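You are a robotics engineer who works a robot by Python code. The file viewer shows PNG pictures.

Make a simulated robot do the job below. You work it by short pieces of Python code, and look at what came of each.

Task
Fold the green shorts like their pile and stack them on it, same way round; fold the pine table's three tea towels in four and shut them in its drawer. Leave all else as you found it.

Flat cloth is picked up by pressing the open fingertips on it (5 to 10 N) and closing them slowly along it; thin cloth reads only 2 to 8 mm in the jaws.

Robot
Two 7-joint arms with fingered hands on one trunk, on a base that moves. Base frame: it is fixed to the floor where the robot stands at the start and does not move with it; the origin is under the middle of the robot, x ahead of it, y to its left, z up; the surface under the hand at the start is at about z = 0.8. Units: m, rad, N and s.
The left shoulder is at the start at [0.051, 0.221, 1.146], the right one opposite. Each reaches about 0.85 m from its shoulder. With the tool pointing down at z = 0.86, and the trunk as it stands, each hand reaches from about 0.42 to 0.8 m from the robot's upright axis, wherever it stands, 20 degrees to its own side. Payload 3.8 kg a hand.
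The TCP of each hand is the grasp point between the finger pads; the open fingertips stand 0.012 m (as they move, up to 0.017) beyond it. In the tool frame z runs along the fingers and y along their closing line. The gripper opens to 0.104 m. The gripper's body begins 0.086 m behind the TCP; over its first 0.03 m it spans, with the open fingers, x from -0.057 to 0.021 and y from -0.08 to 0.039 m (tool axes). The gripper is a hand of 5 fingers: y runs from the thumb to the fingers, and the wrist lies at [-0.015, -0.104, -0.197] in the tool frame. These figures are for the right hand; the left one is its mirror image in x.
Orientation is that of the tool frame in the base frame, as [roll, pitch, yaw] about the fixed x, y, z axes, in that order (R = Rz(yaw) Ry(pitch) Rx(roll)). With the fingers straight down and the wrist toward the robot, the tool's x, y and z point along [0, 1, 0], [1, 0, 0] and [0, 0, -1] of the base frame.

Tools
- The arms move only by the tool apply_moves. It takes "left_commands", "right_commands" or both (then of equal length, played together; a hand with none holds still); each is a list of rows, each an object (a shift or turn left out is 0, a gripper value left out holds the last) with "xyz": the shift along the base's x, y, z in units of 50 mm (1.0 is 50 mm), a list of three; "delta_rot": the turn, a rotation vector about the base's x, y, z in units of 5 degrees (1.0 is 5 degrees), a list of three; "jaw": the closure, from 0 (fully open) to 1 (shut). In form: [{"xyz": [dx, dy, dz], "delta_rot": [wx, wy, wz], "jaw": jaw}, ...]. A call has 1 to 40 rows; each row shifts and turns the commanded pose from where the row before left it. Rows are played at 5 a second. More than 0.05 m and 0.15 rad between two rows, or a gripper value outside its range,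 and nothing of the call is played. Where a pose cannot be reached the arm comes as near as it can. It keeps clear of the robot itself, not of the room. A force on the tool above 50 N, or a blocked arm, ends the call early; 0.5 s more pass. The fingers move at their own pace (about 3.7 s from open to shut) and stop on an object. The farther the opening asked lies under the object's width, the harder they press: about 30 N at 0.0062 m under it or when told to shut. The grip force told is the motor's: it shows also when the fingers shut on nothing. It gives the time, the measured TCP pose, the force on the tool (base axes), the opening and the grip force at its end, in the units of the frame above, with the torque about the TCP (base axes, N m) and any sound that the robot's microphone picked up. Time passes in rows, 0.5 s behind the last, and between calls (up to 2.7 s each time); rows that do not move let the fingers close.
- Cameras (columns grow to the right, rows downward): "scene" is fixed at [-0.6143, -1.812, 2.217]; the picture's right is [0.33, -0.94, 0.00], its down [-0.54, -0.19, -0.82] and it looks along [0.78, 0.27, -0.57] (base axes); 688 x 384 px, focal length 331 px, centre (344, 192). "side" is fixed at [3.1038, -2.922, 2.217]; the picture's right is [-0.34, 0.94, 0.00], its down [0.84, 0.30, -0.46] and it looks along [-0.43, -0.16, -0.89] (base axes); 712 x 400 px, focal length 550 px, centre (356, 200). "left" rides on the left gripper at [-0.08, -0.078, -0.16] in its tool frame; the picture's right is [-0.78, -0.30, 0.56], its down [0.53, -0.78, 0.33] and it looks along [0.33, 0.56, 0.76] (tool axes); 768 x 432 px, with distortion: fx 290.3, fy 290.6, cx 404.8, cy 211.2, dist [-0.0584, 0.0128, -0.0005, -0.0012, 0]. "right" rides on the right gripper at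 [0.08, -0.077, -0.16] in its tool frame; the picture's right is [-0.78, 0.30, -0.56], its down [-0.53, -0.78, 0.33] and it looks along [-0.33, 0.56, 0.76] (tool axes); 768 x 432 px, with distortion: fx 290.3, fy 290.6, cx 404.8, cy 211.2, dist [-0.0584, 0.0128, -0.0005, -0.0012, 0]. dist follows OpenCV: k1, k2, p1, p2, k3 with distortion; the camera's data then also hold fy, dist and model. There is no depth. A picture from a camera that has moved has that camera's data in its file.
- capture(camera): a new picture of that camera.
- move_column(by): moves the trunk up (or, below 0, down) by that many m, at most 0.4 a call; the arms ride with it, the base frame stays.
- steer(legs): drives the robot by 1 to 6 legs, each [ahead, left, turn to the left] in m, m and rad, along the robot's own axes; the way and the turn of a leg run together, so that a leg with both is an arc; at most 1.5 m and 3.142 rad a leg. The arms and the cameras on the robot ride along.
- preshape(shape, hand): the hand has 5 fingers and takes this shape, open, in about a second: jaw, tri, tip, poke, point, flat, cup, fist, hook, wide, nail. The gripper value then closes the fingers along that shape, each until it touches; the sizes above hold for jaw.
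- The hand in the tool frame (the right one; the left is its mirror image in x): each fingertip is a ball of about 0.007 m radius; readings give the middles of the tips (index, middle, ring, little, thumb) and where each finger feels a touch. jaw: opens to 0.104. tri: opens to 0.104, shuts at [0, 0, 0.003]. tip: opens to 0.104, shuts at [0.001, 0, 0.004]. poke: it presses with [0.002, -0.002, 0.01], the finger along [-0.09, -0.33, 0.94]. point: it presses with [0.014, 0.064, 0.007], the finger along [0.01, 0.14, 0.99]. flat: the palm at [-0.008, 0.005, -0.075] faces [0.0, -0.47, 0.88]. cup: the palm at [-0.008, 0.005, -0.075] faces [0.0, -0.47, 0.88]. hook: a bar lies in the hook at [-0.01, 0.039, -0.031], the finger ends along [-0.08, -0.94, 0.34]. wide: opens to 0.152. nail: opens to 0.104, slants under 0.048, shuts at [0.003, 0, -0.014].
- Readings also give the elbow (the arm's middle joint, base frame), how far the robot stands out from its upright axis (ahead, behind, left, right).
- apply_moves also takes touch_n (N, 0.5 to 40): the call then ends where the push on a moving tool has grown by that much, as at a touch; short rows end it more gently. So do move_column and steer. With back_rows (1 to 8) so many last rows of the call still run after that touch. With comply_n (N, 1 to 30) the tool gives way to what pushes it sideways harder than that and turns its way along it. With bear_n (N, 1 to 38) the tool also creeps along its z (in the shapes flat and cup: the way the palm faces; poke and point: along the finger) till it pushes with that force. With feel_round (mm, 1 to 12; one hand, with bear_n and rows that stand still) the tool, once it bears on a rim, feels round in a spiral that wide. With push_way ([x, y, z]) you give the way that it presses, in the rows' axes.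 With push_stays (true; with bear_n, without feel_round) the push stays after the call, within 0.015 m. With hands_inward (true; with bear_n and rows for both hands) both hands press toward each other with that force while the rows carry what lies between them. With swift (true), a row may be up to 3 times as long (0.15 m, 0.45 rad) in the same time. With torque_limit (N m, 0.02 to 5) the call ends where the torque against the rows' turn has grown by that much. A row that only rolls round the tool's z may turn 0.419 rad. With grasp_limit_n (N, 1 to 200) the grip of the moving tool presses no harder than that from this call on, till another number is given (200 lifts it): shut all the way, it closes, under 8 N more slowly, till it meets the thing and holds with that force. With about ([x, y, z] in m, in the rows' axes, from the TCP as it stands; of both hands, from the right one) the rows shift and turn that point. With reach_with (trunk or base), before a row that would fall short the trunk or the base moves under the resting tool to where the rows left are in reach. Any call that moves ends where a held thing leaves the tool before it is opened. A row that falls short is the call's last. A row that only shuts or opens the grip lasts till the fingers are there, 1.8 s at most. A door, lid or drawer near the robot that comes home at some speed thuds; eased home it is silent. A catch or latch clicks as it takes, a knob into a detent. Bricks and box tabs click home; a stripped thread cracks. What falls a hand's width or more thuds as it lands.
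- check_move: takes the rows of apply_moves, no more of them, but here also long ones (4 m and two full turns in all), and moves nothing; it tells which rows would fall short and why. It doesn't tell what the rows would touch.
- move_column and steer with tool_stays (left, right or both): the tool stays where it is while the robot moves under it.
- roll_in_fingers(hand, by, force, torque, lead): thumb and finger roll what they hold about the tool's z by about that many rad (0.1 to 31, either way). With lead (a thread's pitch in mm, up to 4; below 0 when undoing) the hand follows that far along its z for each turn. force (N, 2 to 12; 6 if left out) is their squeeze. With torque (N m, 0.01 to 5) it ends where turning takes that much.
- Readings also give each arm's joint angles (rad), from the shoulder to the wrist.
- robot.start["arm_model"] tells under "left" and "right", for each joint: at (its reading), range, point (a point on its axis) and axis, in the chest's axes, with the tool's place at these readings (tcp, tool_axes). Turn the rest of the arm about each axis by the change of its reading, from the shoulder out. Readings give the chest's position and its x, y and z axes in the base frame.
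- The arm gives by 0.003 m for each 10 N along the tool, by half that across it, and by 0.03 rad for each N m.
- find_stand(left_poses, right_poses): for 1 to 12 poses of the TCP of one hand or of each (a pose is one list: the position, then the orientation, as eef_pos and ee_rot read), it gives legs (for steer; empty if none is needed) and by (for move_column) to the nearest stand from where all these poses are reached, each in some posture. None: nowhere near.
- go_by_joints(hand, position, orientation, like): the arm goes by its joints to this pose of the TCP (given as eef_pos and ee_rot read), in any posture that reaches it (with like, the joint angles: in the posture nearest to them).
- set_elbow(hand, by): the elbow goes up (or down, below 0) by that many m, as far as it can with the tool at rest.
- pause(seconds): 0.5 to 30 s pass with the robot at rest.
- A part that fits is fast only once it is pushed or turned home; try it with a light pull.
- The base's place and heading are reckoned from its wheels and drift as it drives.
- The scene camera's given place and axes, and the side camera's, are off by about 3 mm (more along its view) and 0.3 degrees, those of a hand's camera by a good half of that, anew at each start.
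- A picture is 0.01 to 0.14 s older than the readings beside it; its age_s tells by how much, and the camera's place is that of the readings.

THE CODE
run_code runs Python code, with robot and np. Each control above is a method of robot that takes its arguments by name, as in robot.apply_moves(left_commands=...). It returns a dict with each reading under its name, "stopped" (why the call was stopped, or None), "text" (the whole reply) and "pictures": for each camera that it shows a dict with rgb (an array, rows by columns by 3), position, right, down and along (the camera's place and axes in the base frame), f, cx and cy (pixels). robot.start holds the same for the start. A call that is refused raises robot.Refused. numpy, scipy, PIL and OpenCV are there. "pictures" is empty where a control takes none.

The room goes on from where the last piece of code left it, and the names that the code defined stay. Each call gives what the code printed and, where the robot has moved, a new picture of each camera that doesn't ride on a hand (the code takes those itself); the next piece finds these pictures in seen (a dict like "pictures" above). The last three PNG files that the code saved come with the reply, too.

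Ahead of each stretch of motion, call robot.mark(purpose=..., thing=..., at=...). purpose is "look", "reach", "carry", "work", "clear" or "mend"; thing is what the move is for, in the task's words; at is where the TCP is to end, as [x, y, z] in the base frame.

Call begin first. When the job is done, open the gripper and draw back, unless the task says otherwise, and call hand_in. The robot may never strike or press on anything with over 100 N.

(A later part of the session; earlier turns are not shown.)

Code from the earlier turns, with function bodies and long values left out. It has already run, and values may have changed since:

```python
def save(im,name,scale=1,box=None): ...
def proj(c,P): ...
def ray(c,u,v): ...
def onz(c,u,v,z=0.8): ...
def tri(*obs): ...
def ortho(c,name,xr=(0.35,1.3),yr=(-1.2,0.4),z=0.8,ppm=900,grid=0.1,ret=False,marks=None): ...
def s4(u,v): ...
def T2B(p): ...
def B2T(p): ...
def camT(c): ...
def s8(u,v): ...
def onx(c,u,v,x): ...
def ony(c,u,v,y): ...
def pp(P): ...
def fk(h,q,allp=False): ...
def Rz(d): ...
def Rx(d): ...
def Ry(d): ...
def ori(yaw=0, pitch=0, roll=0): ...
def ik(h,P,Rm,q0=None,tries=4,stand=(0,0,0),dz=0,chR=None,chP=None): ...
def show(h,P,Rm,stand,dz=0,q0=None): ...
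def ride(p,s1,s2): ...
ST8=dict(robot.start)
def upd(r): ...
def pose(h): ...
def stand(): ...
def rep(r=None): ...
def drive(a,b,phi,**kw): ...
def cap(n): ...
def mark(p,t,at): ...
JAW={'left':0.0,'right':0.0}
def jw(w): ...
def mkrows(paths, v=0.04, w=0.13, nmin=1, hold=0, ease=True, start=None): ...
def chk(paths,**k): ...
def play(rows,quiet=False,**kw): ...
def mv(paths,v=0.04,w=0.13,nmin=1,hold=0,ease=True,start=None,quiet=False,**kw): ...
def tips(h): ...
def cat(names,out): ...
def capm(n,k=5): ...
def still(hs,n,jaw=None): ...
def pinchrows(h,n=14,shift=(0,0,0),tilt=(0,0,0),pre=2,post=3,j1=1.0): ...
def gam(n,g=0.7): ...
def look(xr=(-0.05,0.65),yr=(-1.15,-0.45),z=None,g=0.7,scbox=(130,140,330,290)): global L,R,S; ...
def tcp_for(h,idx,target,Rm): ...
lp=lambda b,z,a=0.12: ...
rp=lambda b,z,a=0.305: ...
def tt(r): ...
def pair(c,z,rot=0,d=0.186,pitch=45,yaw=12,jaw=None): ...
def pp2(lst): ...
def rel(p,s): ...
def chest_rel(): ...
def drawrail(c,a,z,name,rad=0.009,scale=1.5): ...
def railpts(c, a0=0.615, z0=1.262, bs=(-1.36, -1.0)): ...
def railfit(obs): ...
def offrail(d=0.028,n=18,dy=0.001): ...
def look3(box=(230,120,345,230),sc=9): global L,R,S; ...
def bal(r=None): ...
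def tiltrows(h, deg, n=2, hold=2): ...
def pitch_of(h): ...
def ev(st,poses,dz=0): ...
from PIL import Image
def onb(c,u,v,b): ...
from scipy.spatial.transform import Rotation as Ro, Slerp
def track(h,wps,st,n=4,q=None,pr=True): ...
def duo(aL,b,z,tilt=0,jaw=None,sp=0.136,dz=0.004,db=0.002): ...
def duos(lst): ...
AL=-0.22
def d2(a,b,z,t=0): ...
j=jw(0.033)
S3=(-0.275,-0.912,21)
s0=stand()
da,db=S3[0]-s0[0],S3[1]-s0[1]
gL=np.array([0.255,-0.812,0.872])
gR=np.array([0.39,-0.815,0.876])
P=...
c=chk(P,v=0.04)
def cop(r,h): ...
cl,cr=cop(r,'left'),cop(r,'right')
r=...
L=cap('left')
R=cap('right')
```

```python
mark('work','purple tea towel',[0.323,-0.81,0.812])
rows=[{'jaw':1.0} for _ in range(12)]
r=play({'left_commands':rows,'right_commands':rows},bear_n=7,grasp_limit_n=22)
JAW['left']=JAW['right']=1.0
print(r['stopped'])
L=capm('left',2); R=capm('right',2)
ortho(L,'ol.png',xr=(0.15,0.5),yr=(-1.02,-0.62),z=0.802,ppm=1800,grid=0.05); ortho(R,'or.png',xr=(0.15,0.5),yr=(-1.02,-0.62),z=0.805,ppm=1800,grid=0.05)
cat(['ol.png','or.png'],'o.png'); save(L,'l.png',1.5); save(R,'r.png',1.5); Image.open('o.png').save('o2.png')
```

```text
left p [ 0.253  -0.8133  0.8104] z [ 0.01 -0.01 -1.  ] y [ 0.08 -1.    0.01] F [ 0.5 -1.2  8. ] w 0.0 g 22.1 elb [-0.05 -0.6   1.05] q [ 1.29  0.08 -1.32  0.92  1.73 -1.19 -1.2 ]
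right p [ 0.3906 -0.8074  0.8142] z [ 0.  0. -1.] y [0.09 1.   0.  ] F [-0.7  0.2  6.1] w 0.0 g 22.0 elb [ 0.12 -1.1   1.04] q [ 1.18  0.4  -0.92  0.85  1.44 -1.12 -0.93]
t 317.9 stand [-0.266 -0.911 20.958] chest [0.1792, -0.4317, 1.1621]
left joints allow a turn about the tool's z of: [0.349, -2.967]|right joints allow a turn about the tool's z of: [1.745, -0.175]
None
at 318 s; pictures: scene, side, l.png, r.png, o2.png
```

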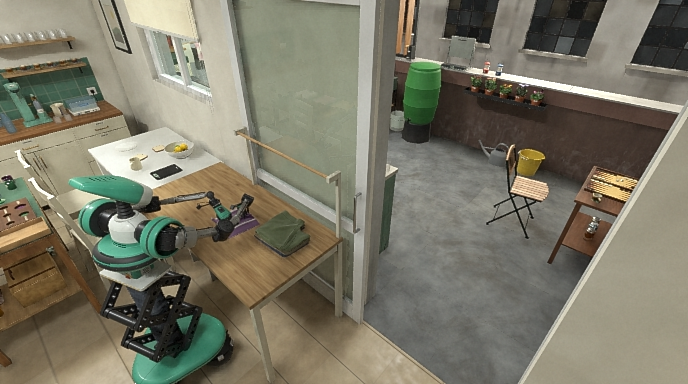

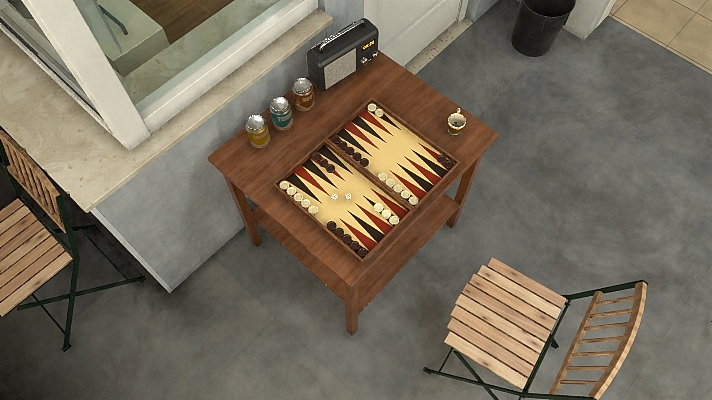

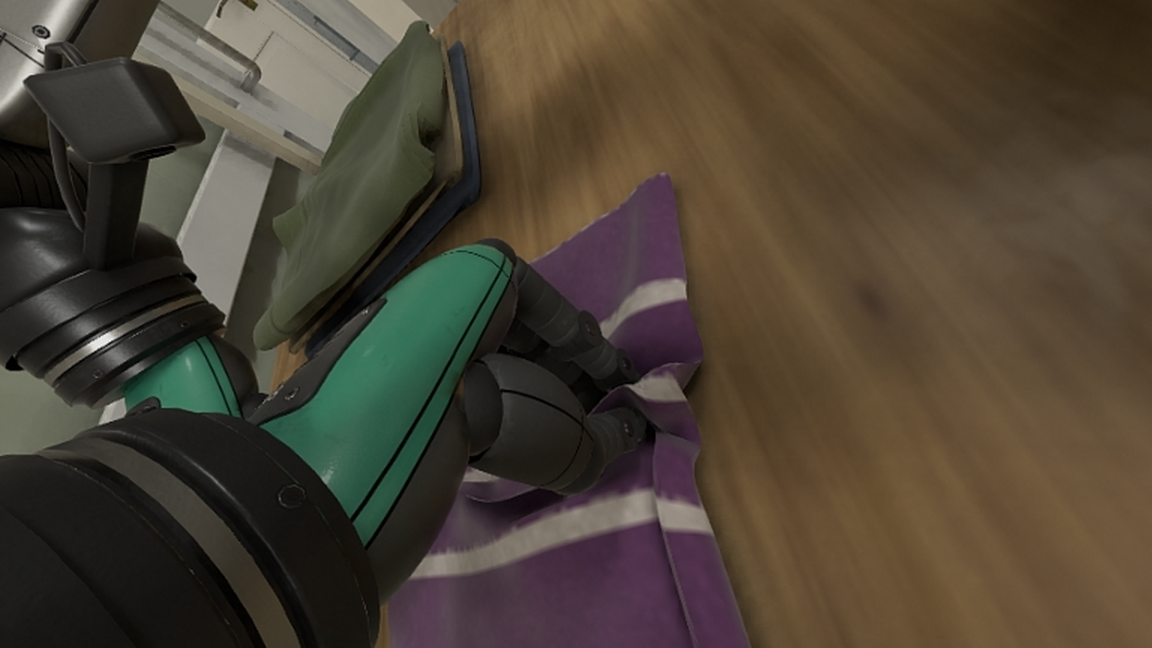

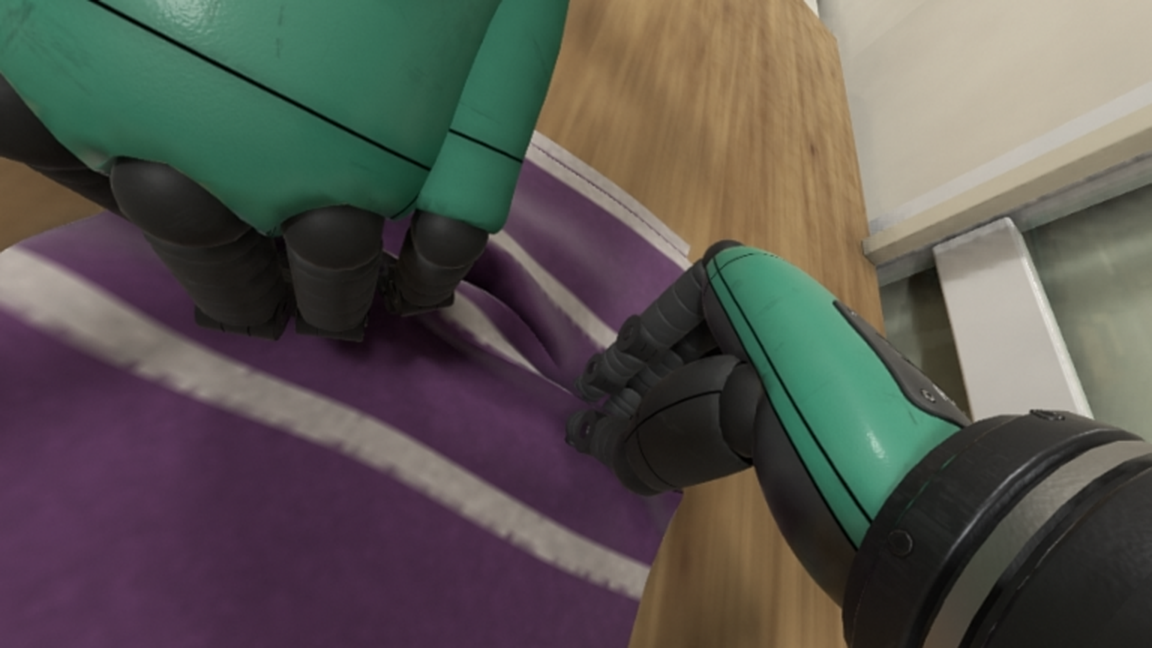

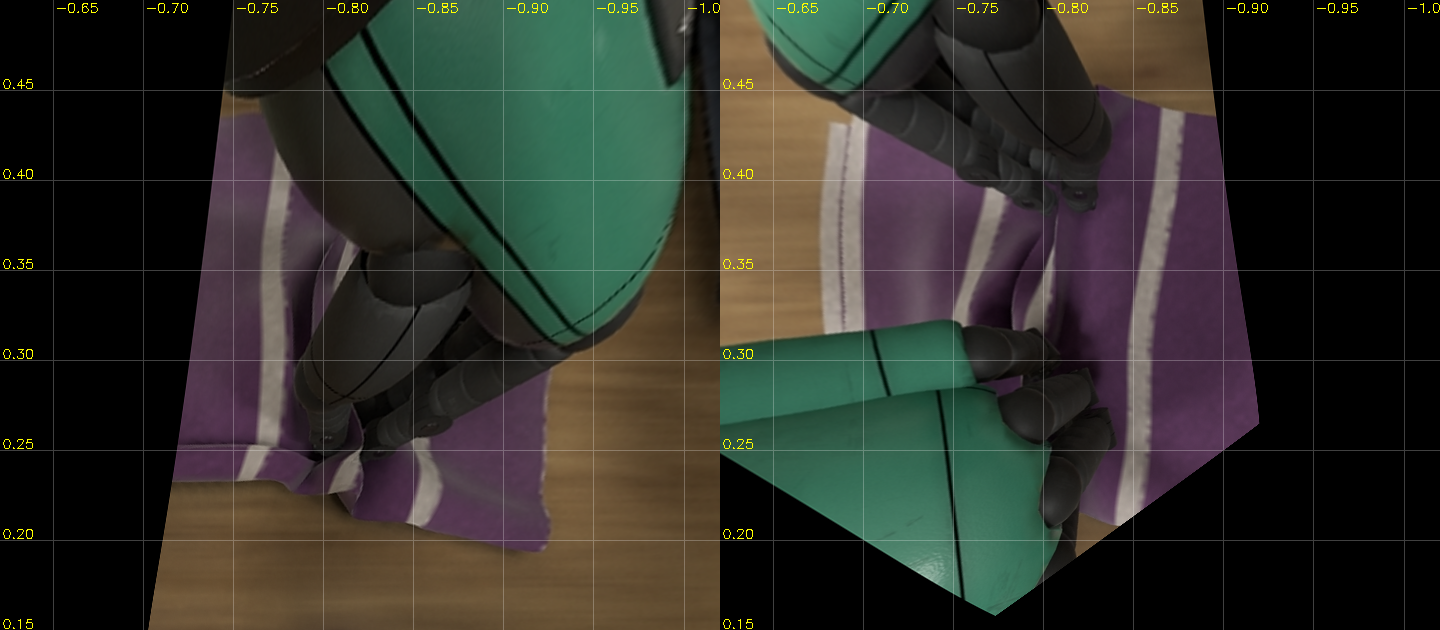

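```python
print(ST8['right_fingertips'], ST8['left_fingertips'])
mark('work','purple tea towel',[0.323,-0.81,0.855])
r=mv({'left':[([0.253,-0.812,0.852],ori(-85,0),None)],'right':[([0.3906,-0.808,0.856],ori(85,0),None)]},v=0.012)
L=capm('left',2); R=capm('right',2); save(L,'l.png',1.5); save(R,'r.png',1.5)
S=capm('scene',4); save(S,'s.png',14,(195,185,275,250))
```

```text
[[0.0057, 0.0019, 0.0048], [-0.0124, 0.0003, 0.0045], [-0.0281, -0.0004, 0.0001], [-0.0422, 0.0019, -0.0129], [0.001, -0.0138, 0.0038]] [[-0.0075, 0.0016, 0.004], [0.0111, 0.0013, 0.0051], [0.0278, -0.0014, 0.0003], [0.0428, 0.0016, -0.0113], [0.0011, -0.0115, 0.0022]]
left p [ 0.2536 -0.8103  0.8476] z [-0.  0. -1.] y [ 0.08 -1.   -0.  ] F [ 3.  -0.8 -0.2] w 0.0 g 22.2 elb [-0.05 -0.59  1.06] q [ 1.34  0.11 -1.3   0.99  1.72 -1.25 -1.13]
right p [ 0.3916 -0.8087  0.8511] z [-0. -0. -1.] y [ 0.08  1.   -0.  ] F [-3.   1.1  0. ] w 0.0 g 21.7 elb [ 0.13 -1.1   1.05] q [ 1.22  0.43 -0.9   0.92  1.44 -1.19 -0.87]
t 319.9 stand [-0.267 -0.911 20.958] chest [0.181, -0.4322, 1.162]
left joints allow a turn about the tool's z of: [0.349, -3.142]|right joints allow a turn about the tool's z of: [1.745, -0.349]
at 320 s; pictures: scene, side, l.png, r.png, s.png
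```

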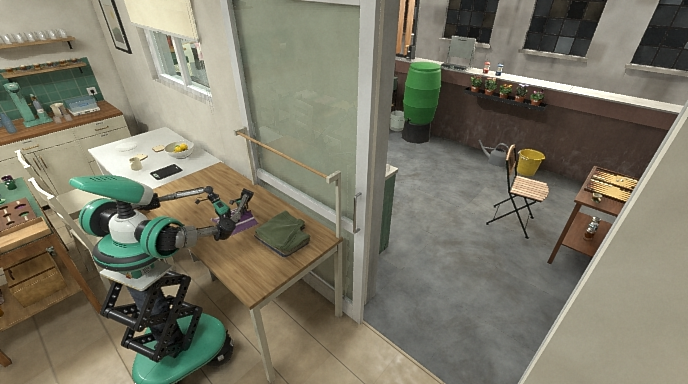

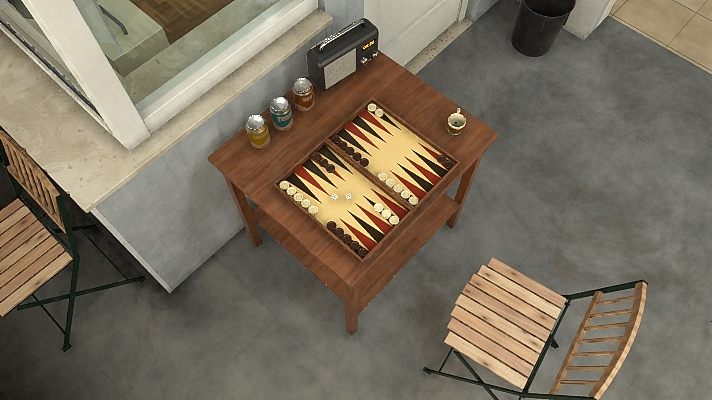

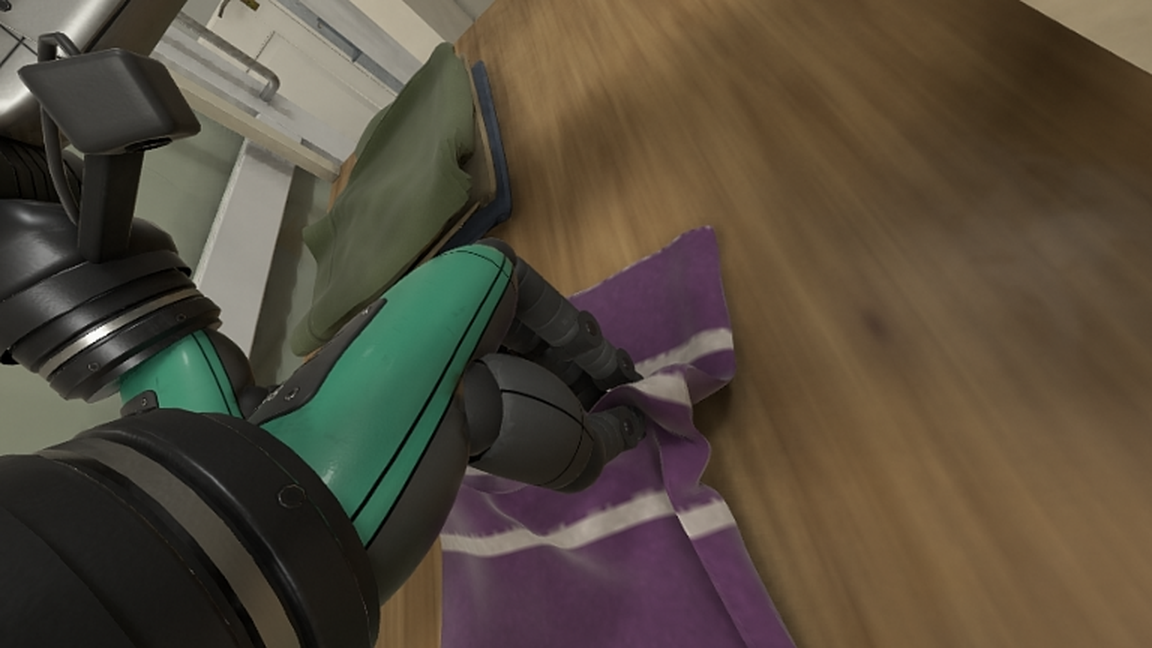

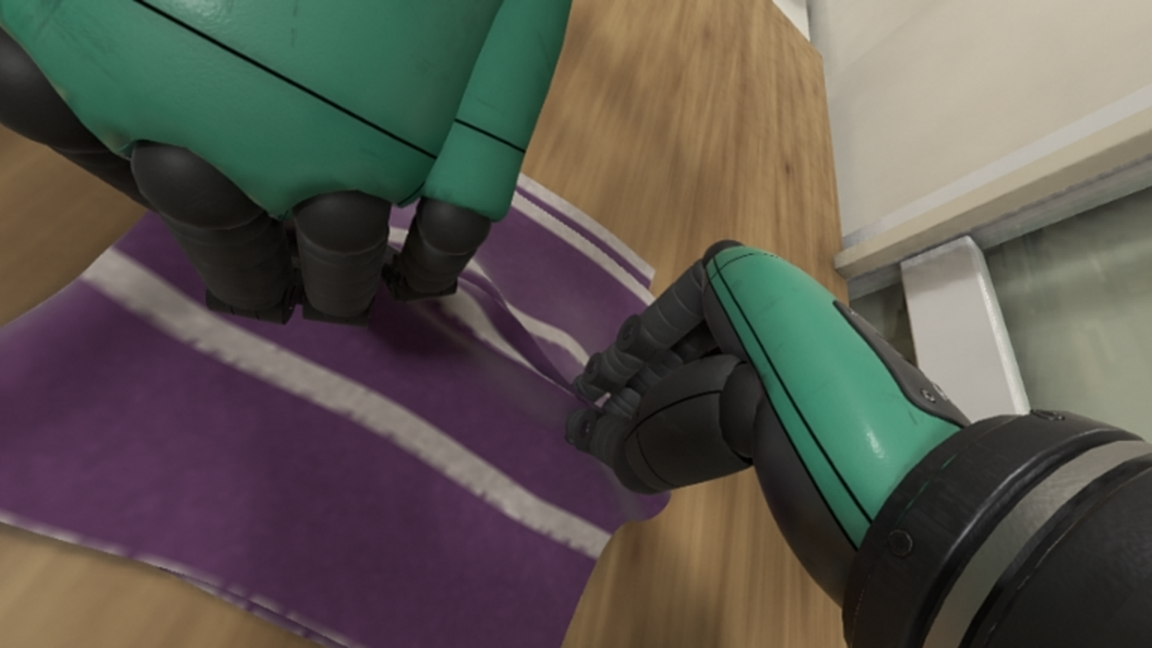

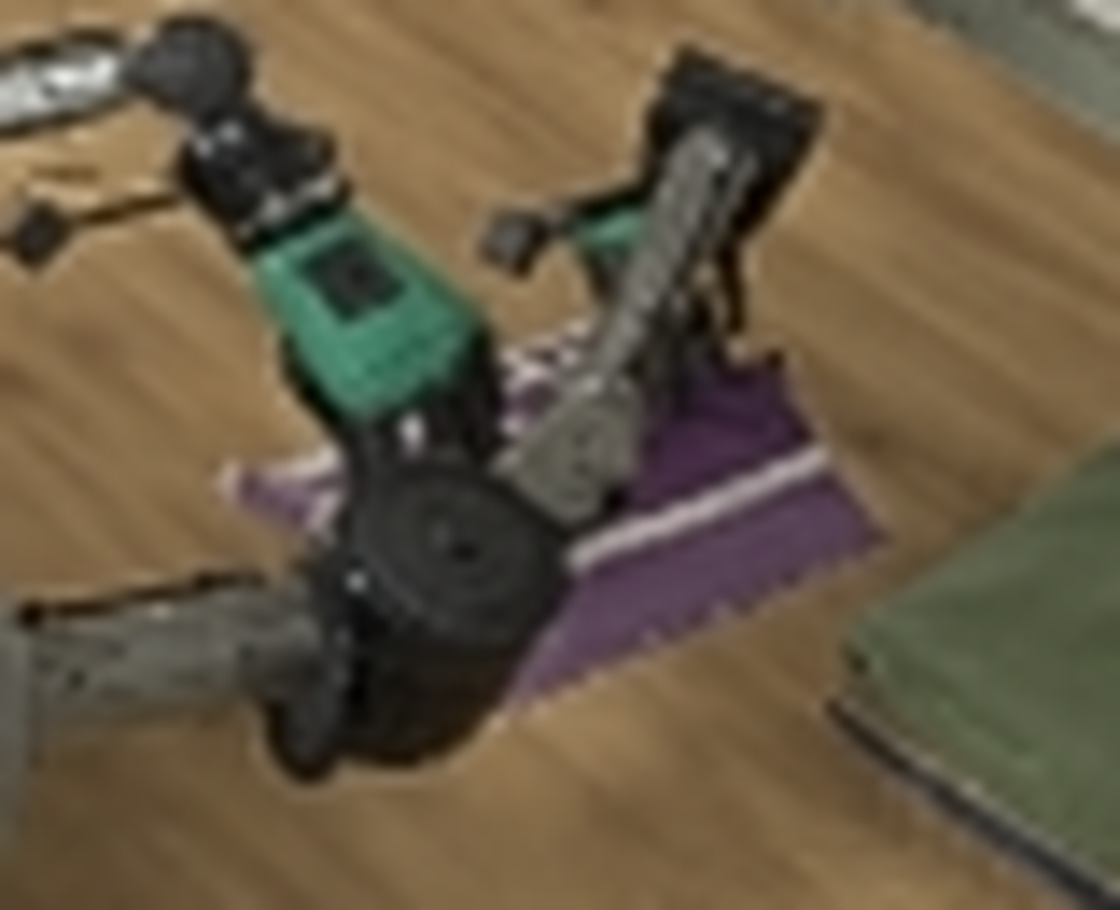

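```python
L=capm('left',3); R=capm('right',3)
ortho(L,'ol.png',xr=(0.15,0.5),yr=(-1.02,-0.62),z=0.802,ppm=1800,grid=0.05); ortho(R,'or.png',xr=(0.15,0.5),yr=(-1.02,-0.62),z=0.805,ppm=1800,grid=0.05)
cat(['ol.png','or.png'],'o.png')
save(gam(R,0.7) if False else R,'r.png',5,(280,90,480,380)); save(L,'l.png',5,(280,130,560,432)); Image.open('o.png').save('o2.png')
```

```text
at 320 s; pictures: r.png, l.png, o2.png
```

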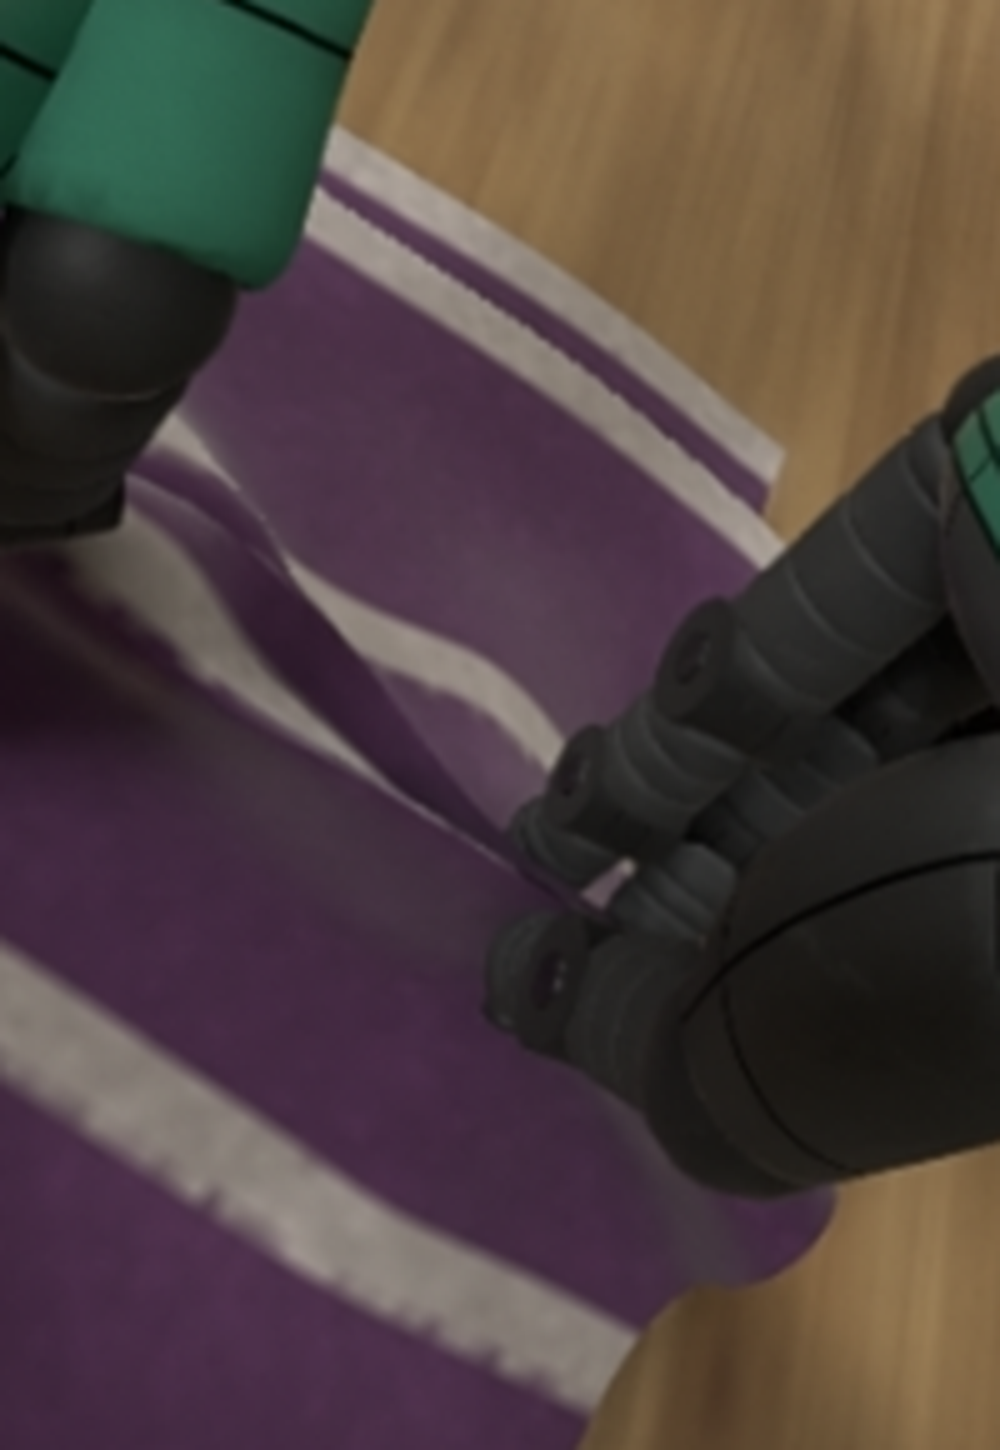

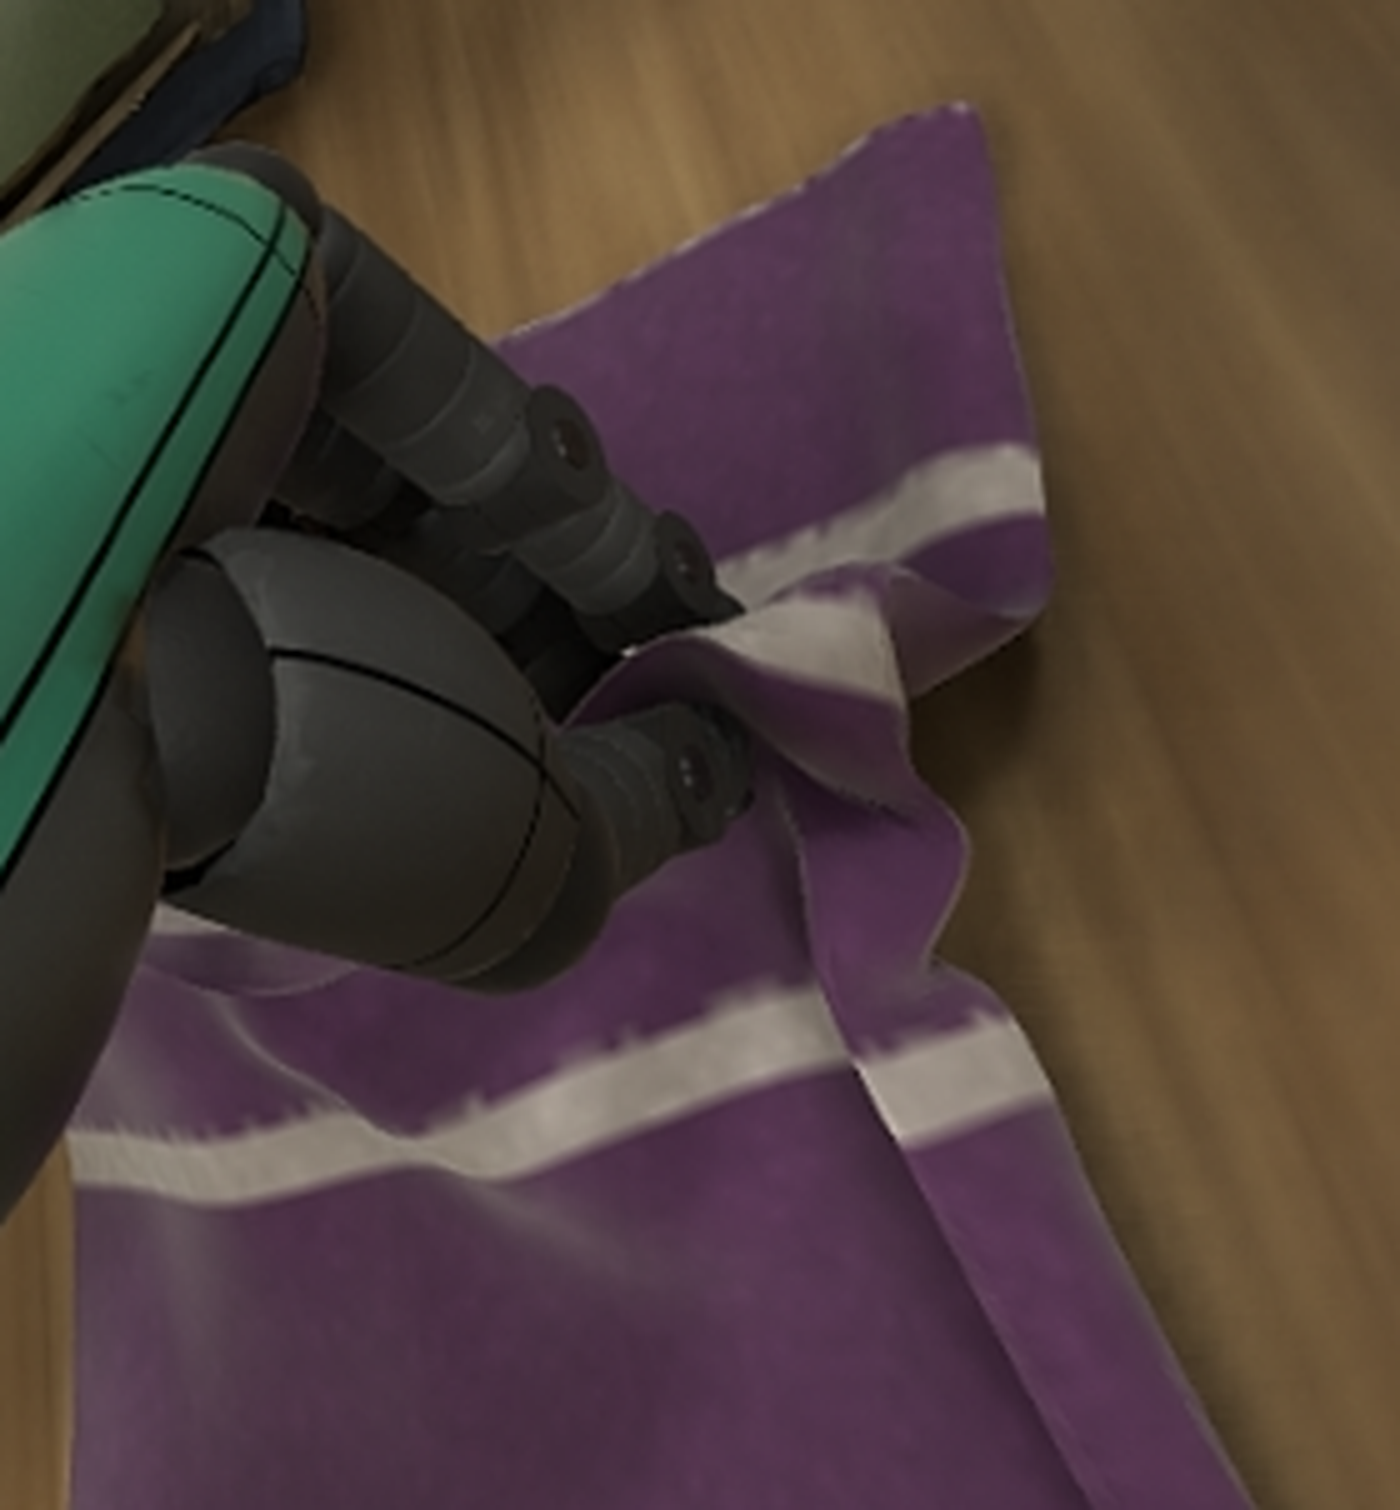

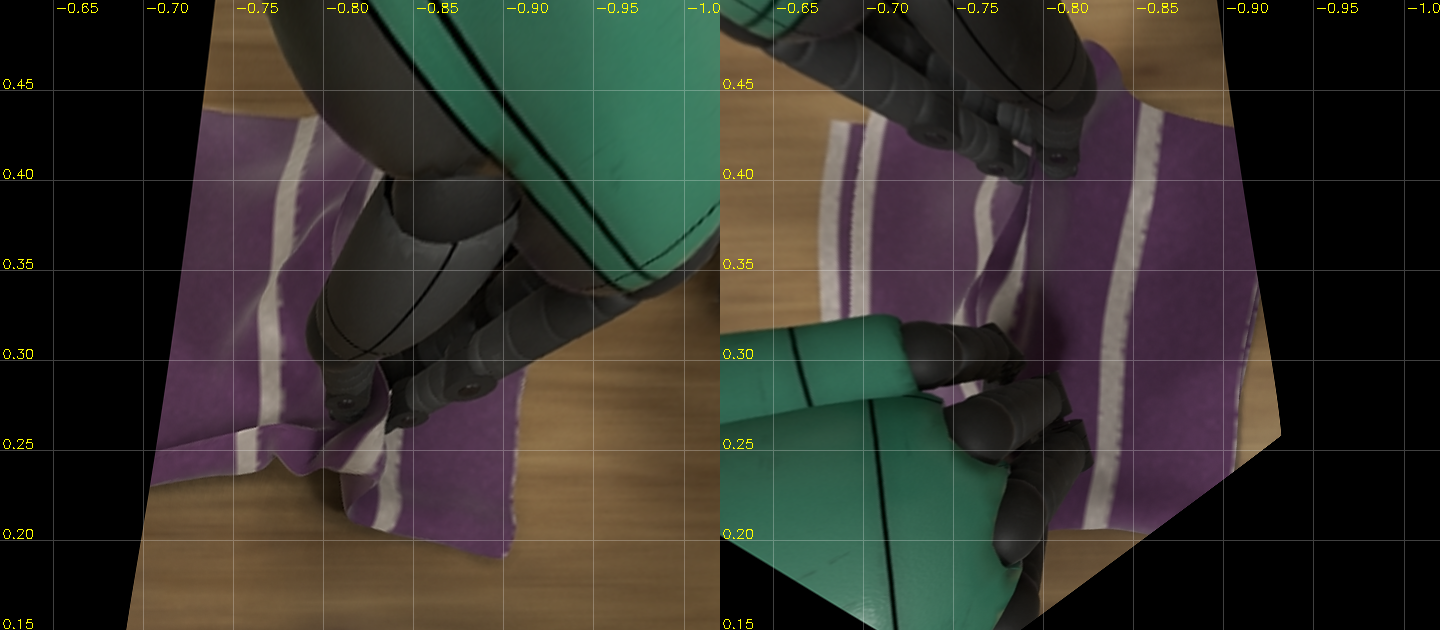

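```python
r=mv({'left':[([0.2545,-0.8105,0.888],ori(-85,0),None)],'right':[([0.3905,-0.8085,0.892],ori(85,0),None)]},v=0.012)
L=capm('left',2); R=capm('right',2)
ortho(L,'ol.png',xr=(0.15,0.5),yr=(-1.02,-0.62),z=0.802,ppm=1800,grid=0.05); ortho(R,'or.png',xr=(0.15,0.5),yr=(-1.02,-0.62),z=0.805,ppm=1800,grid=0.05)
cat(['ol.png','or.png'],'o.png'); save(L,'l.png',1.5); save(R,'r.png',1.5); Image.open('o.png').save('o2.png')
```

```text
left p [ 0.2547 -0.8107  0.8879] z [-0.  0. -1.] y [ 0.09 -1.   -0.  ] F [ 1.5 -0.4 -0.3] w 0.0 g 21.6 elb [-0.04 -0.58  1.08] q [ 1.39  0.13 -1.26  1.04  1.72 -1.3  -1.06]
right p [ 0.3906 -0.809   0.8923] z [-0. -0. -1.] y [ 0.09  1.   -0.  ] F [-1.1  0.7 -0.4] w 0.0 g 21.7 elb [ 0.13 -1.11  1.06] q [ 1.26  0.46 -0.89  0.99  1.43 -1.25 -0.8 ]
t 321.3 stand [-0.267 -0.911 20.958] chest [0.181, -0.4322, 1.162]
left joints allow a turn about the tool's z of: [0.524, -3.142]|right joints allow a turn about the tool's z of: [1.745, -0.349]
at 321 s; pictures: scene, side, l.png, r.png, o2.png
```

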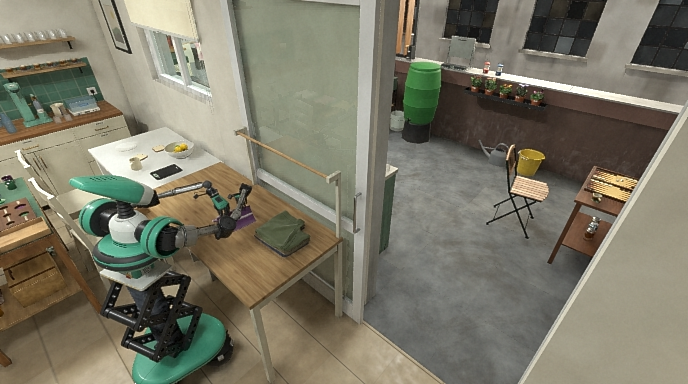

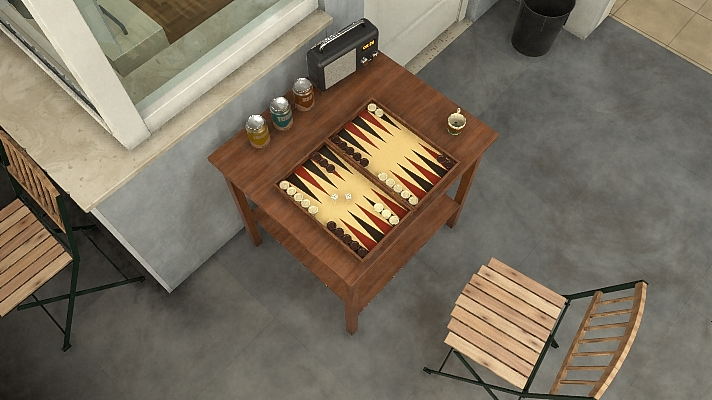

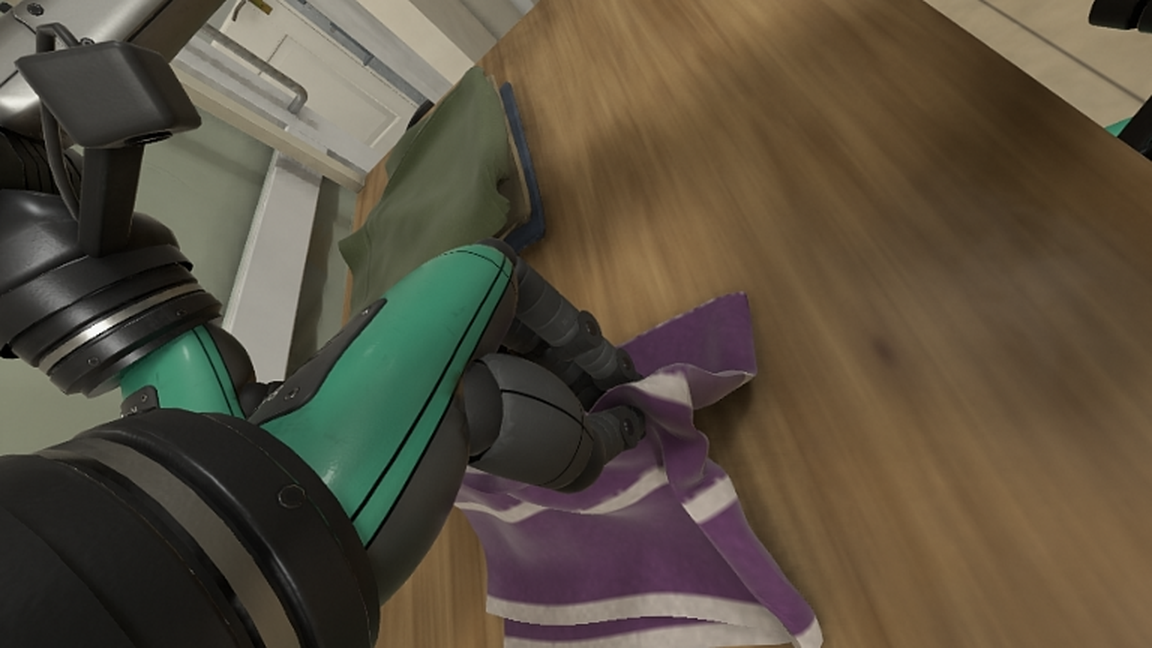

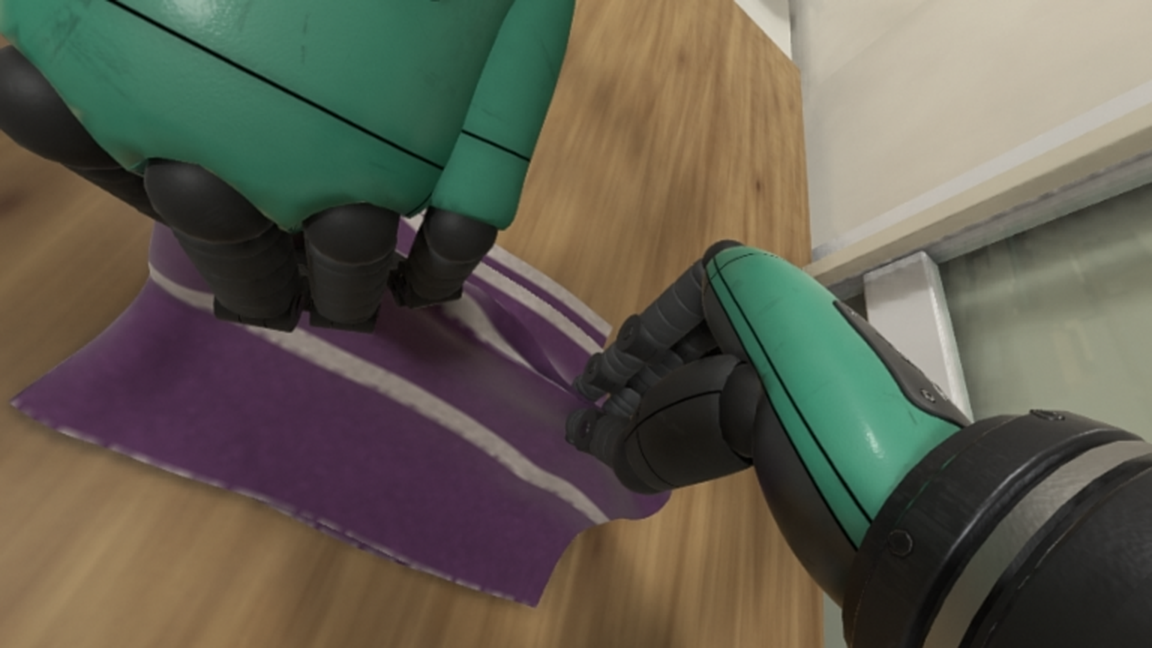

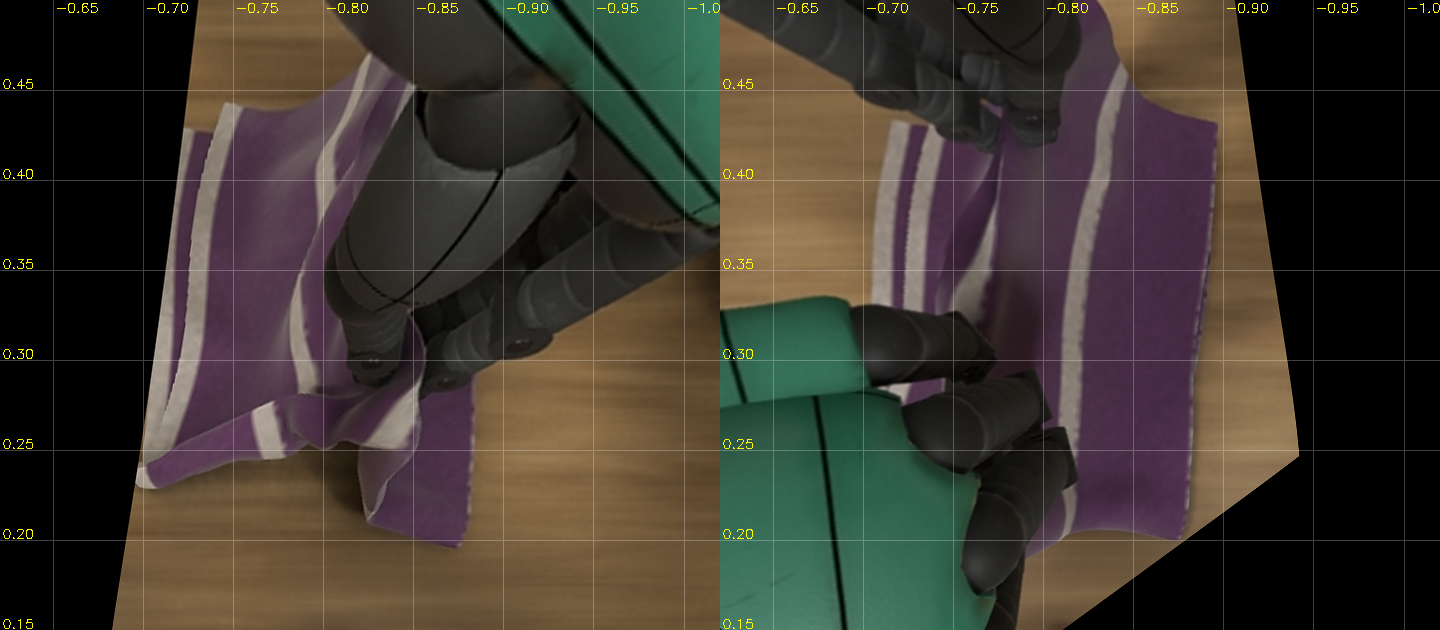

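```python
mark('carry','purple tea towel',[-0.155,-0.22,0.72])
r=mv({'left':[([0.232,-0.815,0.972],ori(-85,0),None)],'right':[([0.3675,-0.813,0.976],ori(85,0),None)]},v=0.025,quiet=True)
L=capm('left',2); R=capm('right',2); S=capm('scene',4); L0,R0,S0=L,R,S
save(L,'l.png',1.5); save(R,'r.png',1.5); save(S,'s.png',14,(190,170,270,245))
print(pose('left')[0],pose('right')[0],ST8['left_force'],ST8['right_force'])
```

```text
left joints allow a turn about the tool's z of: [0.873, -3.316]|right joints allow a turn about the tool's z of: [1.745, -0.698]
[ 0.232  -0.8146  0.9716] [ 0.3668 -0.8125  0.9753] [1.0, -1.1, -0.3] [-1.0, 1.1, -0.2]
at 324 s; pictures: scene, side, l.png, r.png, s.png
```

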